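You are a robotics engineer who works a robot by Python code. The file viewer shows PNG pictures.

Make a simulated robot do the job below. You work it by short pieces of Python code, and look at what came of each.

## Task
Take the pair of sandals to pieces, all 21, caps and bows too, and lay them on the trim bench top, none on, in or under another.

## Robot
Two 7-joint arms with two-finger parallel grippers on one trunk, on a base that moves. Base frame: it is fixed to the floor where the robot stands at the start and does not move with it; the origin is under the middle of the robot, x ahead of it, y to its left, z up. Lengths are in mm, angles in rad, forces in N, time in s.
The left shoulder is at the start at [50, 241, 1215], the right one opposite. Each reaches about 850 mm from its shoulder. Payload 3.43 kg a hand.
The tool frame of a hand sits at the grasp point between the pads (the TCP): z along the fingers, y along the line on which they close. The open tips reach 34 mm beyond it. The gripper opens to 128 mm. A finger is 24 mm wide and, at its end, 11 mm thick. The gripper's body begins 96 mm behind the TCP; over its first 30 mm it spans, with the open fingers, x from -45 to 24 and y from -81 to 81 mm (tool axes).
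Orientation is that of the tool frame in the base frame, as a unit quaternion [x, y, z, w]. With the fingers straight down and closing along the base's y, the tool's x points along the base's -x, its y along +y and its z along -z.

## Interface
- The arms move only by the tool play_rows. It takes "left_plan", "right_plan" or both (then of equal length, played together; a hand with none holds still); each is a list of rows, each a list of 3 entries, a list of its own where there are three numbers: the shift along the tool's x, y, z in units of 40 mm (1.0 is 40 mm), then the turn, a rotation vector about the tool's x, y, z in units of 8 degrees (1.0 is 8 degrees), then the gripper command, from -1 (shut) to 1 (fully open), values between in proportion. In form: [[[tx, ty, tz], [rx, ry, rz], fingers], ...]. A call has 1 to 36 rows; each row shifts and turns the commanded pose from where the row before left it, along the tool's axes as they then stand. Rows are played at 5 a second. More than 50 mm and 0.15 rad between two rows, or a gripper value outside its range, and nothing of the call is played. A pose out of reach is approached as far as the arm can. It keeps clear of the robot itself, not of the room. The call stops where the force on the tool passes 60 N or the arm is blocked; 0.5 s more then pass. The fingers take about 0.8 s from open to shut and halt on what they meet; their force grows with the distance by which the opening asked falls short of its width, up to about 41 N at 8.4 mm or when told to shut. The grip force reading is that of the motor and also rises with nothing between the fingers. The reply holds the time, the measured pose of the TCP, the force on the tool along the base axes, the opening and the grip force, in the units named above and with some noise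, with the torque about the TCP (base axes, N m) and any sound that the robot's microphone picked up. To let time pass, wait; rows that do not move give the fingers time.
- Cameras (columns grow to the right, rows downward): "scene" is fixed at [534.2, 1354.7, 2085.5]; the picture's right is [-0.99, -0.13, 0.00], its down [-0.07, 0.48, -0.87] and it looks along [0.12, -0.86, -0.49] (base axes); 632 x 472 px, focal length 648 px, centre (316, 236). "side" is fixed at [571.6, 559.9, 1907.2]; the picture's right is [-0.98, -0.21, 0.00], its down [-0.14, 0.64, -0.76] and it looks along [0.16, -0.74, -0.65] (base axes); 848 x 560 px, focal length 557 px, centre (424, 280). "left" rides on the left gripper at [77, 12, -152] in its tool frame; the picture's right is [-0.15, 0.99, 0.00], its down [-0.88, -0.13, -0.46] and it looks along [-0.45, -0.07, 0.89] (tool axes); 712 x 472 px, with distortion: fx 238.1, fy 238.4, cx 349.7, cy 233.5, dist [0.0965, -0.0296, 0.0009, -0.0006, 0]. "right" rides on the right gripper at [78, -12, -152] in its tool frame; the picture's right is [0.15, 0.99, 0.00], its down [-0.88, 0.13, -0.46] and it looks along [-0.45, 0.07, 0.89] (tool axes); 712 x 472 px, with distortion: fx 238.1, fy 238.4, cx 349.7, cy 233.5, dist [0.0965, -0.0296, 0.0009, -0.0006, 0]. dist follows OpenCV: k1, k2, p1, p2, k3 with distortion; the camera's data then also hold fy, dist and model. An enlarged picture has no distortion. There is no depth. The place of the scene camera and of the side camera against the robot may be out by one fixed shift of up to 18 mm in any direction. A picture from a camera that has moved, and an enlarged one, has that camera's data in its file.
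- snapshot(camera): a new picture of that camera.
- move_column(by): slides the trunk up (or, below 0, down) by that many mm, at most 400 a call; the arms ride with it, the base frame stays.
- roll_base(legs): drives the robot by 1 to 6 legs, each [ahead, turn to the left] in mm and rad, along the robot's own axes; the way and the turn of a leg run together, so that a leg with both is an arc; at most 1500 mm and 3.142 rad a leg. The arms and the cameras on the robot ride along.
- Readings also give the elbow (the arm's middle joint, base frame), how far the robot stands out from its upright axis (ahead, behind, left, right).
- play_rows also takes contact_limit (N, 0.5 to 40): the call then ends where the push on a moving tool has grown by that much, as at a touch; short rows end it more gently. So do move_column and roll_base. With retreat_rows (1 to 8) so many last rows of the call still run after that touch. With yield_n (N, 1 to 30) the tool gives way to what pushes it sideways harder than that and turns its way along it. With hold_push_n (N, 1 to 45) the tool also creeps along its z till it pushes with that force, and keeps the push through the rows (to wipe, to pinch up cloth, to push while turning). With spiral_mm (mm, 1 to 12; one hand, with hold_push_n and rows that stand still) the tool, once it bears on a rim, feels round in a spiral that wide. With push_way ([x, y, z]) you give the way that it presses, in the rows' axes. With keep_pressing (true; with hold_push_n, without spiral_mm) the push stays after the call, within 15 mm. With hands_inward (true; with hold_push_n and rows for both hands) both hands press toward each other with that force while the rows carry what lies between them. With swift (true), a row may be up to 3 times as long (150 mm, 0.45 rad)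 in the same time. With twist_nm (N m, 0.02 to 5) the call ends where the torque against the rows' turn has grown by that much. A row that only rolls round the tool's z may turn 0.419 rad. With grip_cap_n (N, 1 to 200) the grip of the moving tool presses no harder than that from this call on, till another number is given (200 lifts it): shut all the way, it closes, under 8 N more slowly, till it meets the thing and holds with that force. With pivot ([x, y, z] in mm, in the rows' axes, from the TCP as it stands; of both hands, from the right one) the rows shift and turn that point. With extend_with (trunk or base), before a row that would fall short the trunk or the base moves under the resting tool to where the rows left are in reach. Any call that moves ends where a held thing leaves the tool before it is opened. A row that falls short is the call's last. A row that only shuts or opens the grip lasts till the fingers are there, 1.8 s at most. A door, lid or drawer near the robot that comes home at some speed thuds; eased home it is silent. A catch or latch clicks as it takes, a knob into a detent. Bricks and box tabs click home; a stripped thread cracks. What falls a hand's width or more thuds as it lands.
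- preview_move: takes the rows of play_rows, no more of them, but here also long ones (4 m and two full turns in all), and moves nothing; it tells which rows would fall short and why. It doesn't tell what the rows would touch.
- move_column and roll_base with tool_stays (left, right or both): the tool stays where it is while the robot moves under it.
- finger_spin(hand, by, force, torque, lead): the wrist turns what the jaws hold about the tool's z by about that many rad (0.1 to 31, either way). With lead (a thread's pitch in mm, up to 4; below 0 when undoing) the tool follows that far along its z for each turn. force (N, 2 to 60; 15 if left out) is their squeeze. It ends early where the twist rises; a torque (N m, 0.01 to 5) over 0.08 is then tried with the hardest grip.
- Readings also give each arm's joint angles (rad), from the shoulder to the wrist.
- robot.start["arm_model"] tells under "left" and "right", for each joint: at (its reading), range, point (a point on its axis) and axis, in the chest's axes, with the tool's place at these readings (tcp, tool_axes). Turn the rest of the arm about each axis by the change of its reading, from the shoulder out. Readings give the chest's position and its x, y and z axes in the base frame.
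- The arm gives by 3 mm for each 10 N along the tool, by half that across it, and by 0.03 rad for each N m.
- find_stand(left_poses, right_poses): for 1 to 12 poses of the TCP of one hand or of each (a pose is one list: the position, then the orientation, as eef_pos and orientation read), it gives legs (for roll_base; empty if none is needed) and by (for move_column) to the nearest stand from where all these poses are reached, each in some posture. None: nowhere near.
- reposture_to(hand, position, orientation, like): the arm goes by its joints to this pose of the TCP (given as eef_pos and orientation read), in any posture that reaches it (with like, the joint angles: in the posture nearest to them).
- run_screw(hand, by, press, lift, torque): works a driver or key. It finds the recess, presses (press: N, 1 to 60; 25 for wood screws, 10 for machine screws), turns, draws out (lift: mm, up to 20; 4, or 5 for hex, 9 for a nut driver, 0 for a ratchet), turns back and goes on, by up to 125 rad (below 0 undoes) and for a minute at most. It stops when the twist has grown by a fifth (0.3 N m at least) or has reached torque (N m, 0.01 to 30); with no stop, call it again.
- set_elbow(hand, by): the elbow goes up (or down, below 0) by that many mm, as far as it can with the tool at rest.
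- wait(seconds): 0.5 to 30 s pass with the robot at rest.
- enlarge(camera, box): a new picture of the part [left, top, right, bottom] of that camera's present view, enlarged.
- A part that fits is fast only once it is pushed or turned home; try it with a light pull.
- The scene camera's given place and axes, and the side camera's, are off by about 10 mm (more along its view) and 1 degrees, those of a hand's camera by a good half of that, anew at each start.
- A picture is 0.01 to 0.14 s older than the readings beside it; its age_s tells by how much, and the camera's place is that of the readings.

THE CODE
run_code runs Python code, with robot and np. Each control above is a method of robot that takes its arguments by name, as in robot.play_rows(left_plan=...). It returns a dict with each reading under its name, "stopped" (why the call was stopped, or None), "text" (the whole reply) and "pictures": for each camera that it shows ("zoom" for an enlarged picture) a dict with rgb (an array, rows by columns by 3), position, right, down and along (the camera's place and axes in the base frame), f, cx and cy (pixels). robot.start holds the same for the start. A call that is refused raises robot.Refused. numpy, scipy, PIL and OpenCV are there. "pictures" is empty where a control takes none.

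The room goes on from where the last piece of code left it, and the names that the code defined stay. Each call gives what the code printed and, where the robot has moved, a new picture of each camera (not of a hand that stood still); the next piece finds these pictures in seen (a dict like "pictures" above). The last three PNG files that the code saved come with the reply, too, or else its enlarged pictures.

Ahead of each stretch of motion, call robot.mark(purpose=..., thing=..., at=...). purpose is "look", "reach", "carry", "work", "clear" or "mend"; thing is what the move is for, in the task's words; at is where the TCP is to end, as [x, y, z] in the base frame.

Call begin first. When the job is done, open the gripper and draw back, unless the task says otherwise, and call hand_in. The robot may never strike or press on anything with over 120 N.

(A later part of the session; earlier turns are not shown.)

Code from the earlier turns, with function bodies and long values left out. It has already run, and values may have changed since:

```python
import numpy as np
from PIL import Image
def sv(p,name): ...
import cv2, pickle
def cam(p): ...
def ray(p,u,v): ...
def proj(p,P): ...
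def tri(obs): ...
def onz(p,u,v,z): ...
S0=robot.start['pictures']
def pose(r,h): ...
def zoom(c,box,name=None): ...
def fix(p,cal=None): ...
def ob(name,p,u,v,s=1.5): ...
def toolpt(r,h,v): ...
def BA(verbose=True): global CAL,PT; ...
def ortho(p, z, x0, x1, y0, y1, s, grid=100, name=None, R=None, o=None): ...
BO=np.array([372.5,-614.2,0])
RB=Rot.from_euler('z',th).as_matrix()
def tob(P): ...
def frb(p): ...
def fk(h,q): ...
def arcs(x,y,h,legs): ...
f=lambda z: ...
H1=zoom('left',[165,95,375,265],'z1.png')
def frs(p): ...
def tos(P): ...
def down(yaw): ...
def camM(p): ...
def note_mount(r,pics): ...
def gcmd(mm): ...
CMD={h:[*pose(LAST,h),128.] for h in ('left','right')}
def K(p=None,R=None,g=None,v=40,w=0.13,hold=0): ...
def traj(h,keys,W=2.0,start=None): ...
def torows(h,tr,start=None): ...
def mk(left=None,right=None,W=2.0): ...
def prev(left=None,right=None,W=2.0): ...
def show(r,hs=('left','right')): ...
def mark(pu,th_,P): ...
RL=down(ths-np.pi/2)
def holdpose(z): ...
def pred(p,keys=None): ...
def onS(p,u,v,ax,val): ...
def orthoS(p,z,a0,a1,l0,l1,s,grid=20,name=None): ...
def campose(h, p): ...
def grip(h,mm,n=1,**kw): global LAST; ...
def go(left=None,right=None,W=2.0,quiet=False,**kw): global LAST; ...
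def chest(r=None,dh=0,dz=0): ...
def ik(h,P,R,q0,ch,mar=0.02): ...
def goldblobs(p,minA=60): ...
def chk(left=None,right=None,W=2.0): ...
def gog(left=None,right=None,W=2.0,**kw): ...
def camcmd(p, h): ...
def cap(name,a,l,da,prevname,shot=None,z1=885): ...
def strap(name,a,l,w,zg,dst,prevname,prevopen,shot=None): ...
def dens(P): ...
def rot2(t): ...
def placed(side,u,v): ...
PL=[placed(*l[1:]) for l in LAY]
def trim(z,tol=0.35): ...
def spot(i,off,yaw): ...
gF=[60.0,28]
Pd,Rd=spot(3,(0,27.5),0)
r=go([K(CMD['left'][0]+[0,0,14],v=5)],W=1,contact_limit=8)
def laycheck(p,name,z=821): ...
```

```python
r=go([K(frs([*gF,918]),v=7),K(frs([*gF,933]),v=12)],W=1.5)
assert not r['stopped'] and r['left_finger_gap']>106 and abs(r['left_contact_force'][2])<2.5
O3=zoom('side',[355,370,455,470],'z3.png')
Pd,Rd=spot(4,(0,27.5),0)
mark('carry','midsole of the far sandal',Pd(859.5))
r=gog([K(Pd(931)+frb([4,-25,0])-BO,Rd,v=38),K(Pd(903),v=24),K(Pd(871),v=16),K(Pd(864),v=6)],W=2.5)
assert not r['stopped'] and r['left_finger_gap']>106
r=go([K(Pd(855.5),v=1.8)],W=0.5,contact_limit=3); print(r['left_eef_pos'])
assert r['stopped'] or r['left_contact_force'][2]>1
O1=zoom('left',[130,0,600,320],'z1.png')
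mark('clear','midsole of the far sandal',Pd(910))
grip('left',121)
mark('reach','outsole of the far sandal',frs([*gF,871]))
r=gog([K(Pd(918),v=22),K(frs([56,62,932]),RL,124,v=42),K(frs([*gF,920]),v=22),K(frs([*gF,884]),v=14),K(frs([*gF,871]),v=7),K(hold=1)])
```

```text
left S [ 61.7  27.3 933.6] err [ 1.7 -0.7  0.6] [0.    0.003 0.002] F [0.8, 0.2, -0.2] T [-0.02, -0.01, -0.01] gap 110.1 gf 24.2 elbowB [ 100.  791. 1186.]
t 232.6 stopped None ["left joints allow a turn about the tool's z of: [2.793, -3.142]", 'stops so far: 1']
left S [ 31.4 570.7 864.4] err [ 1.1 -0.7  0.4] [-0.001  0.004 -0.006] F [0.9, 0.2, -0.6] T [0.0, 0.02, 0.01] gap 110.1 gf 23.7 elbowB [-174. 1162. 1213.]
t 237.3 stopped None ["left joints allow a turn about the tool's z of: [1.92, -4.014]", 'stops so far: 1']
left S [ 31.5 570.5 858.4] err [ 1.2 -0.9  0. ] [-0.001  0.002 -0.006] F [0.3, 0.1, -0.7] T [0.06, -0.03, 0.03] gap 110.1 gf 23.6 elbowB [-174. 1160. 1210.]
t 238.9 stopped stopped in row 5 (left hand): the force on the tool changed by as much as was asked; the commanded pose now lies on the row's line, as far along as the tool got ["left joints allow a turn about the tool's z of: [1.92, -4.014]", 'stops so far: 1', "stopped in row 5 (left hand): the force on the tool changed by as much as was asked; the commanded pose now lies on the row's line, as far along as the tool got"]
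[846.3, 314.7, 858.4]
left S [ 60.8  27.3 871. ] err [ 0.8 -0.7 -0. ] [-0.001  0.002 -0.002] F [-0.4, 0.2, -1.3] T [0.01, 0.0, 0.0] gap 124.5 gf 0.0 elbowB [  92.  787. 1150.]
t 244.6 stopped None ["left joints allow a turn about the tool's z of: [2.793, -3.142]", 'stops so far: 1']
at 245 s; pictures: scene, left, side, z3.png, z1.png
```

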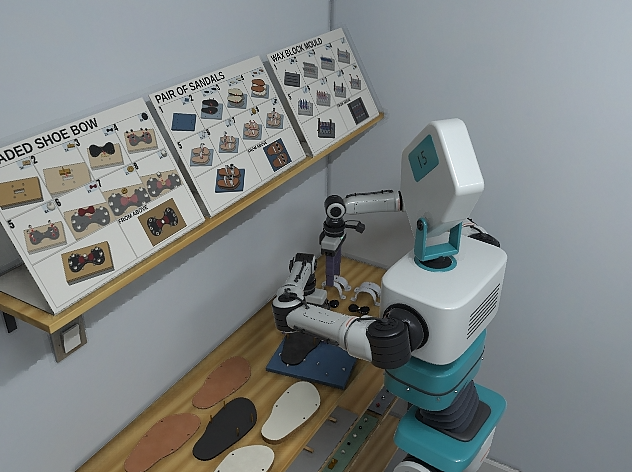

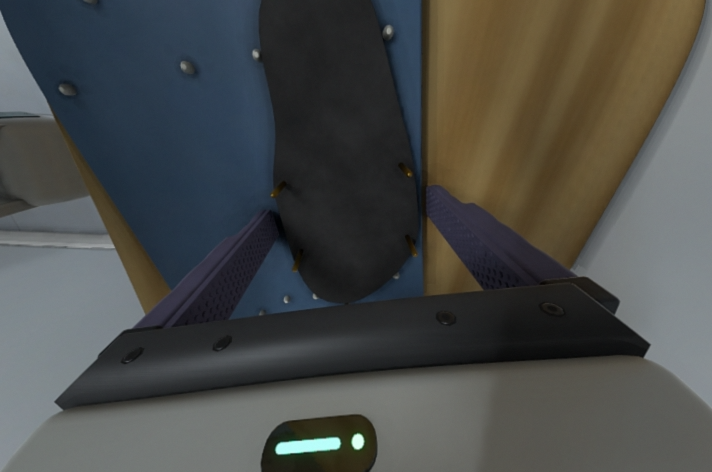

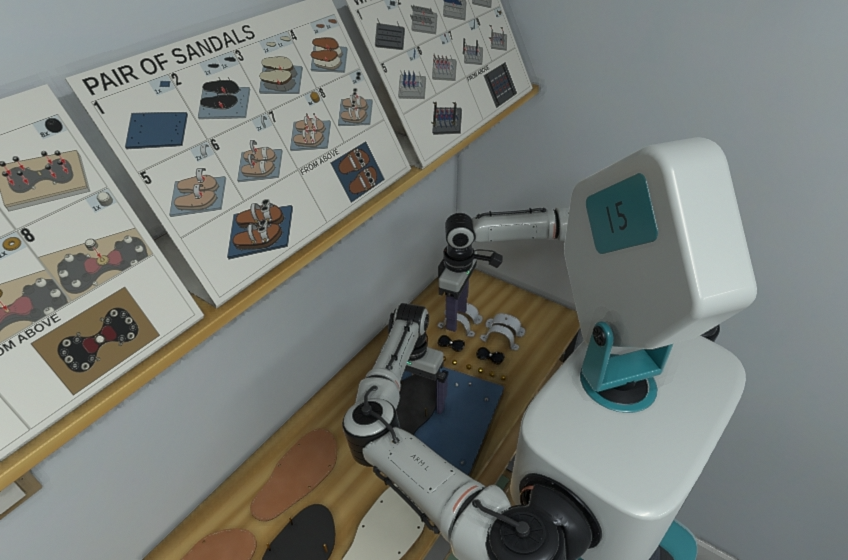

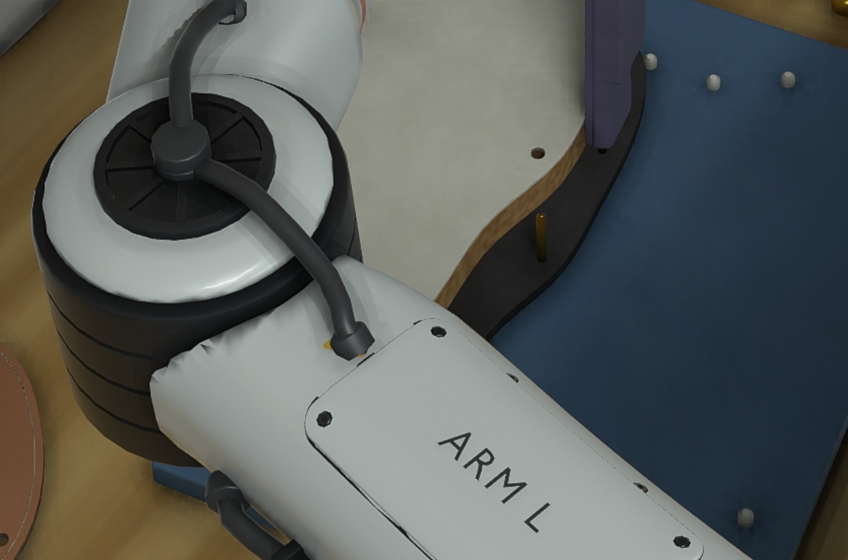

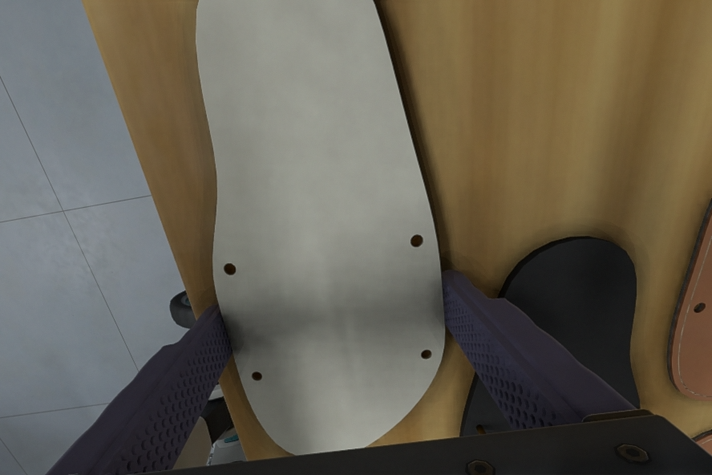

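```python
pf=dict(S0['left']); 
for k in ('position','right','down','along'): pf[k]=H1[k]
ends=[tob(onz(fix(pf),u,v,818)) for u,v in [(644,278),(711,150)]]; print(np.round(ends))
assert min(e[1] for e in ends)>1335
mark('work','outsole of the far sandal',frs([*gF,885]))
r=grip('left',0,grip_cap_n=33); show(r,['left']); zg=r['left_eef_pos'][2]
assert 107<r['left_finger_gap']<114
r=go([K(CMD['left'][0]+[0,0,13],v=5)],W=1,contact_limit=8)
assert not r['stopped'] and r['left_finger_gap']>106
Pd,Rd=spot(5,(0,27.5),0)
mark('carry','outsole of the far sandal',Pd(855.5))
r=gog([K(frs([*gF,920]),v=18),K(Pd(922)+frb([0,-30,0])-BO,Rd,v=38),K(Pd(895),v=24),K(Pd(867),v=16),K(Pd(860.5),v=6)],W=2.5)
assert not r['stopped'] and r['left_finger_gap']>106
r=go([K(Pd(852),v=1.8)],W=0.5,contact_limit=3); print(r['left_eef_pos'])
```

```text
[[ 432. 1371.  818.]
 [ 136. 1367.  818.]]
left S [ 60.8  27.2 870.9] err [ 0.8 -0.8 -0.1] [-0.001  0.002 -0.002] F [-0.2, 0.0, -1.3] T [-0.03, 0.05, 0.01] gap 110.2 gf 31.3 elbowB [  90.  783. 1148.]
t 245.6 stopped None ["left joints allow a turn about the tool's z of: [2.793, -3.142]", 'stops so far: 1']
left S [ 60.9  26.1 884.8] err [ 0.9 -1.9  0.8] [-0.004  0.002 -0.002] F [-0.4, 0.8, -1.2] T [-0.03, -0.02, 0.02] gap 110.2 gf 30.7 elbowB [  93.  787. 1152.]
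t 246.8 stopped None ["left joints allow a turn about the tool's z of: [2.793, -3.142]", 'stops so far: 1']
left S [175.8 675.8 859.1] err [ 0.9 -1.3 -1.4] [0.    0.    0.003] F [-0.5, 0.0, -1.1] T [-0.03, 0.0, 0.02] gap 110.2 gf 31.0 elbowB [ -88. 1135. 1181.]
t 252.3 stopped None ["left joints allow a turn about the tool's z of: [1.396, -4.538]", 'stops so far: 1']
left S [176.1 676.  854.8] err [ 1.2 -1.1  0. ] [-0.001  0.002 -0.004] F [0.9, 1.0, -0.2] T [-0.05, 0.07, -0.01] gap 110.2 gf 30.9 elbowB [ -86. 1136. 1188.]
t 253.8 stopped stopped in row 5 (left hand): the force on the tool changed by as much as was asked; the commanded pose now lies on the row's line, as far along as the tool got ["left joints allow a turn about the tool's z of: [1.222, -4.538]", 'stops so far: 1', "stopped in row 5 (left hand): the force on the tool changed by as much as was asked; the commanded pose now lies on the row's line, as far along as the tool got"]
[1008.4, 390.7, 854.8]
at 254 s; pictures: scene, left, side
```

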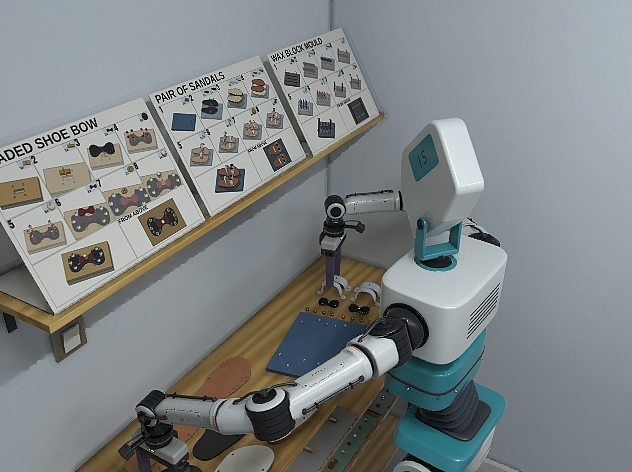

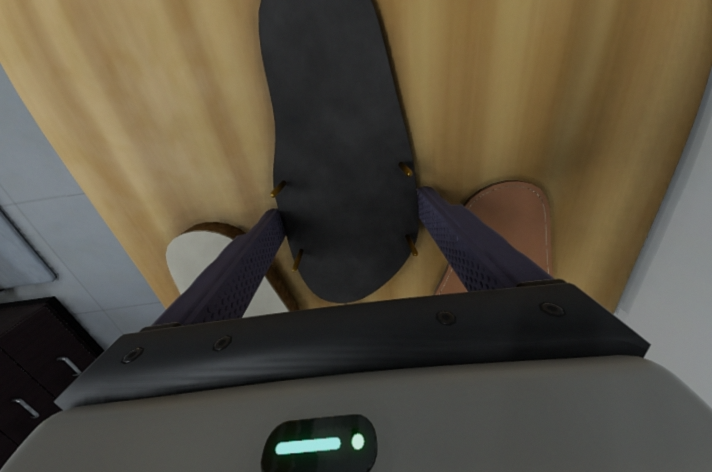

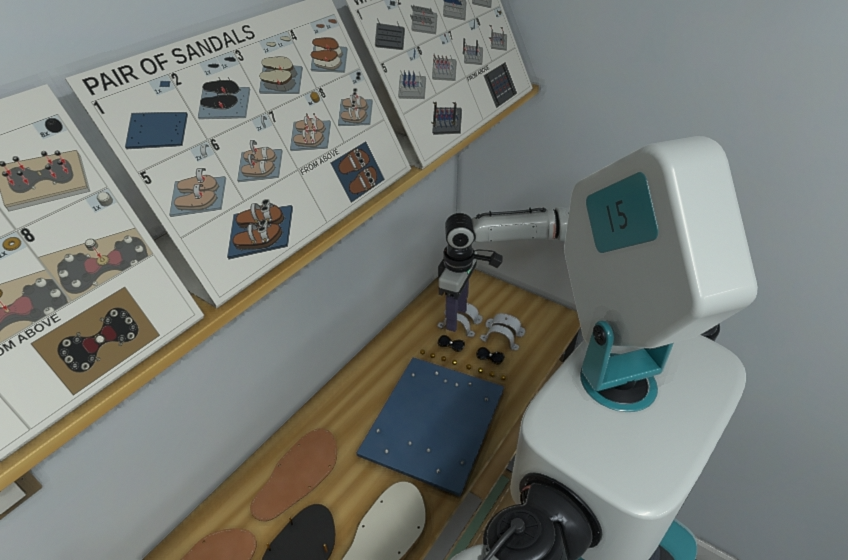

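```python
mark('clear','outsole of the far sandal',frb([165,1090,1070]))
grip('left',123)
r=gog([K(Pd(915),v=20),K(frb([165,1090,1070]),None,128,v=35)],[K(frs([0,-170,1025]),None,128,v=9)])
Q1=zoom('side',[385,290,545,396],'z1.png')
Q2=zoom('left',[150,40,560,310],'z2.png')
Q3=zoom('right',[170,20,480,260],'z3.png')
```

```text
left S [ 128.5  601.4 1071.6] err [ 1.  -0.3  1.6] [-0.001  0.002 -0.004] F [-0.1, 0.4, 0.0] T [0.01, -0.03, -0.01] gap 127.4 gf 0.0 elbowB [-119. 1149. 1220.]
right S [-3.0000e-01 -1.7090e+02  1.0278e+03] err [-0.3 -0.9  2.8] [-0.004  0.002 -0.   ] F [-0.2, -0.5, -1.4] T [-0.02, -0.01, -0.02] gap 125.3 gf 0.1 elbowB [ -46.  140. 1250.]
t 257.7 stopped None ["left joints allow a turn about the tool's z of: [1.571, -4.189]", "right joints allow a turn about the tool's z of: [2.443, -3.316]", 'stops so far: 1']
at 258 s; pictures: scene, right, left, side, z1.png, z2.png, z3.png
```

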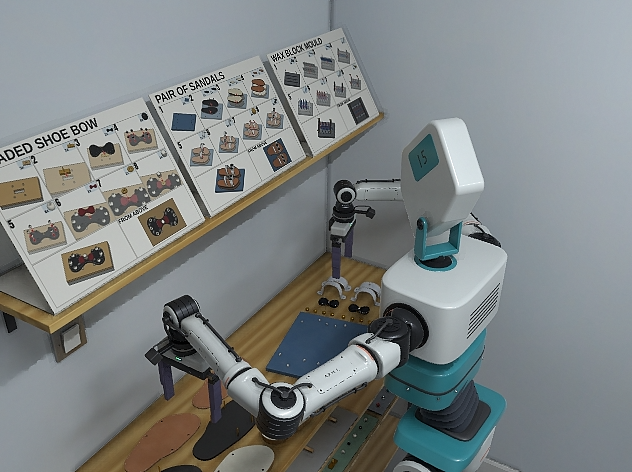

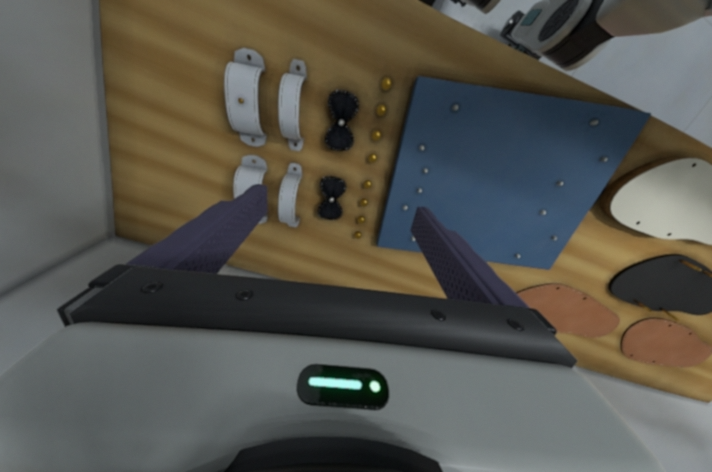

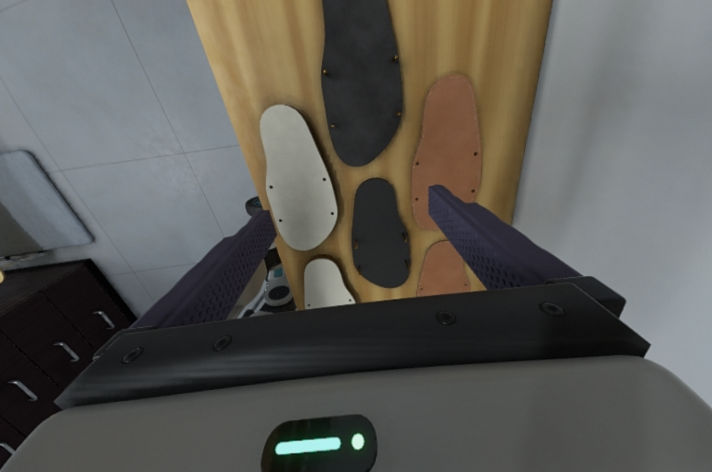

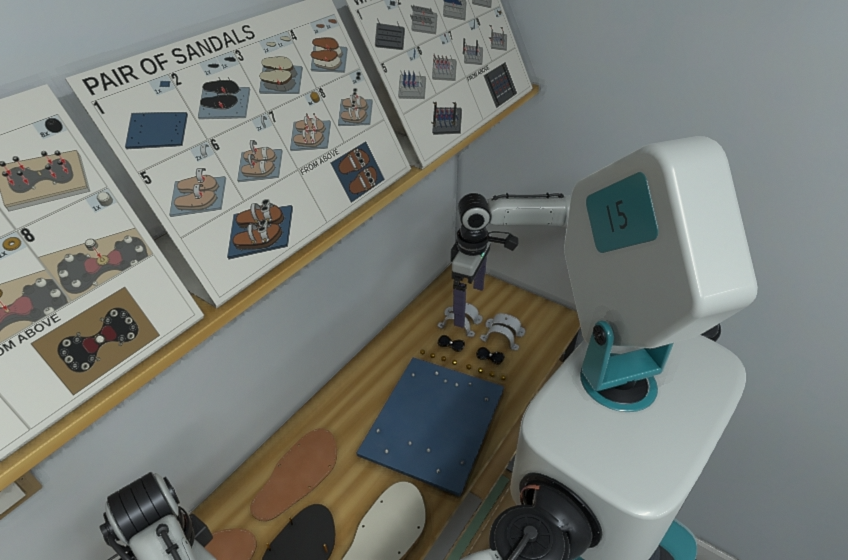

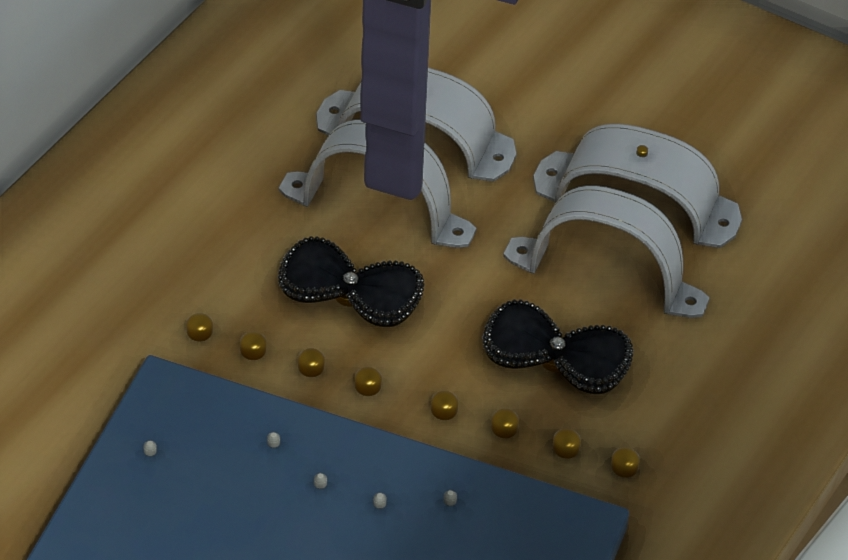

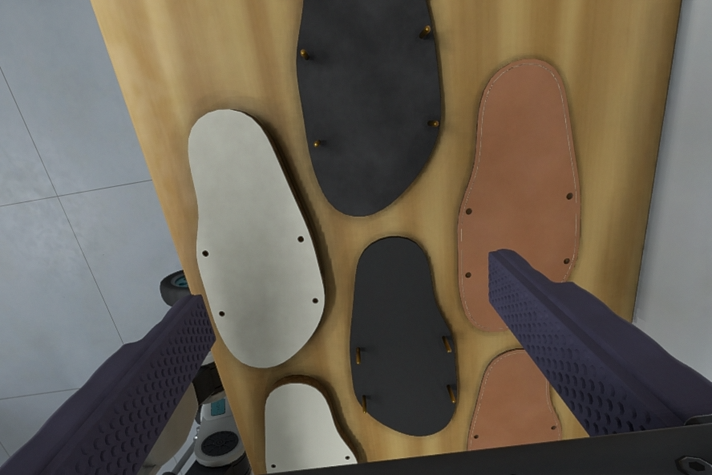

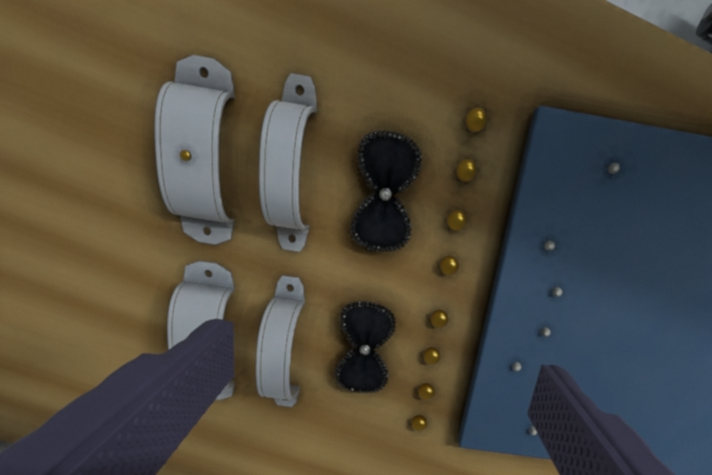

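Request:
hand_in()

```text
Handed in.
```

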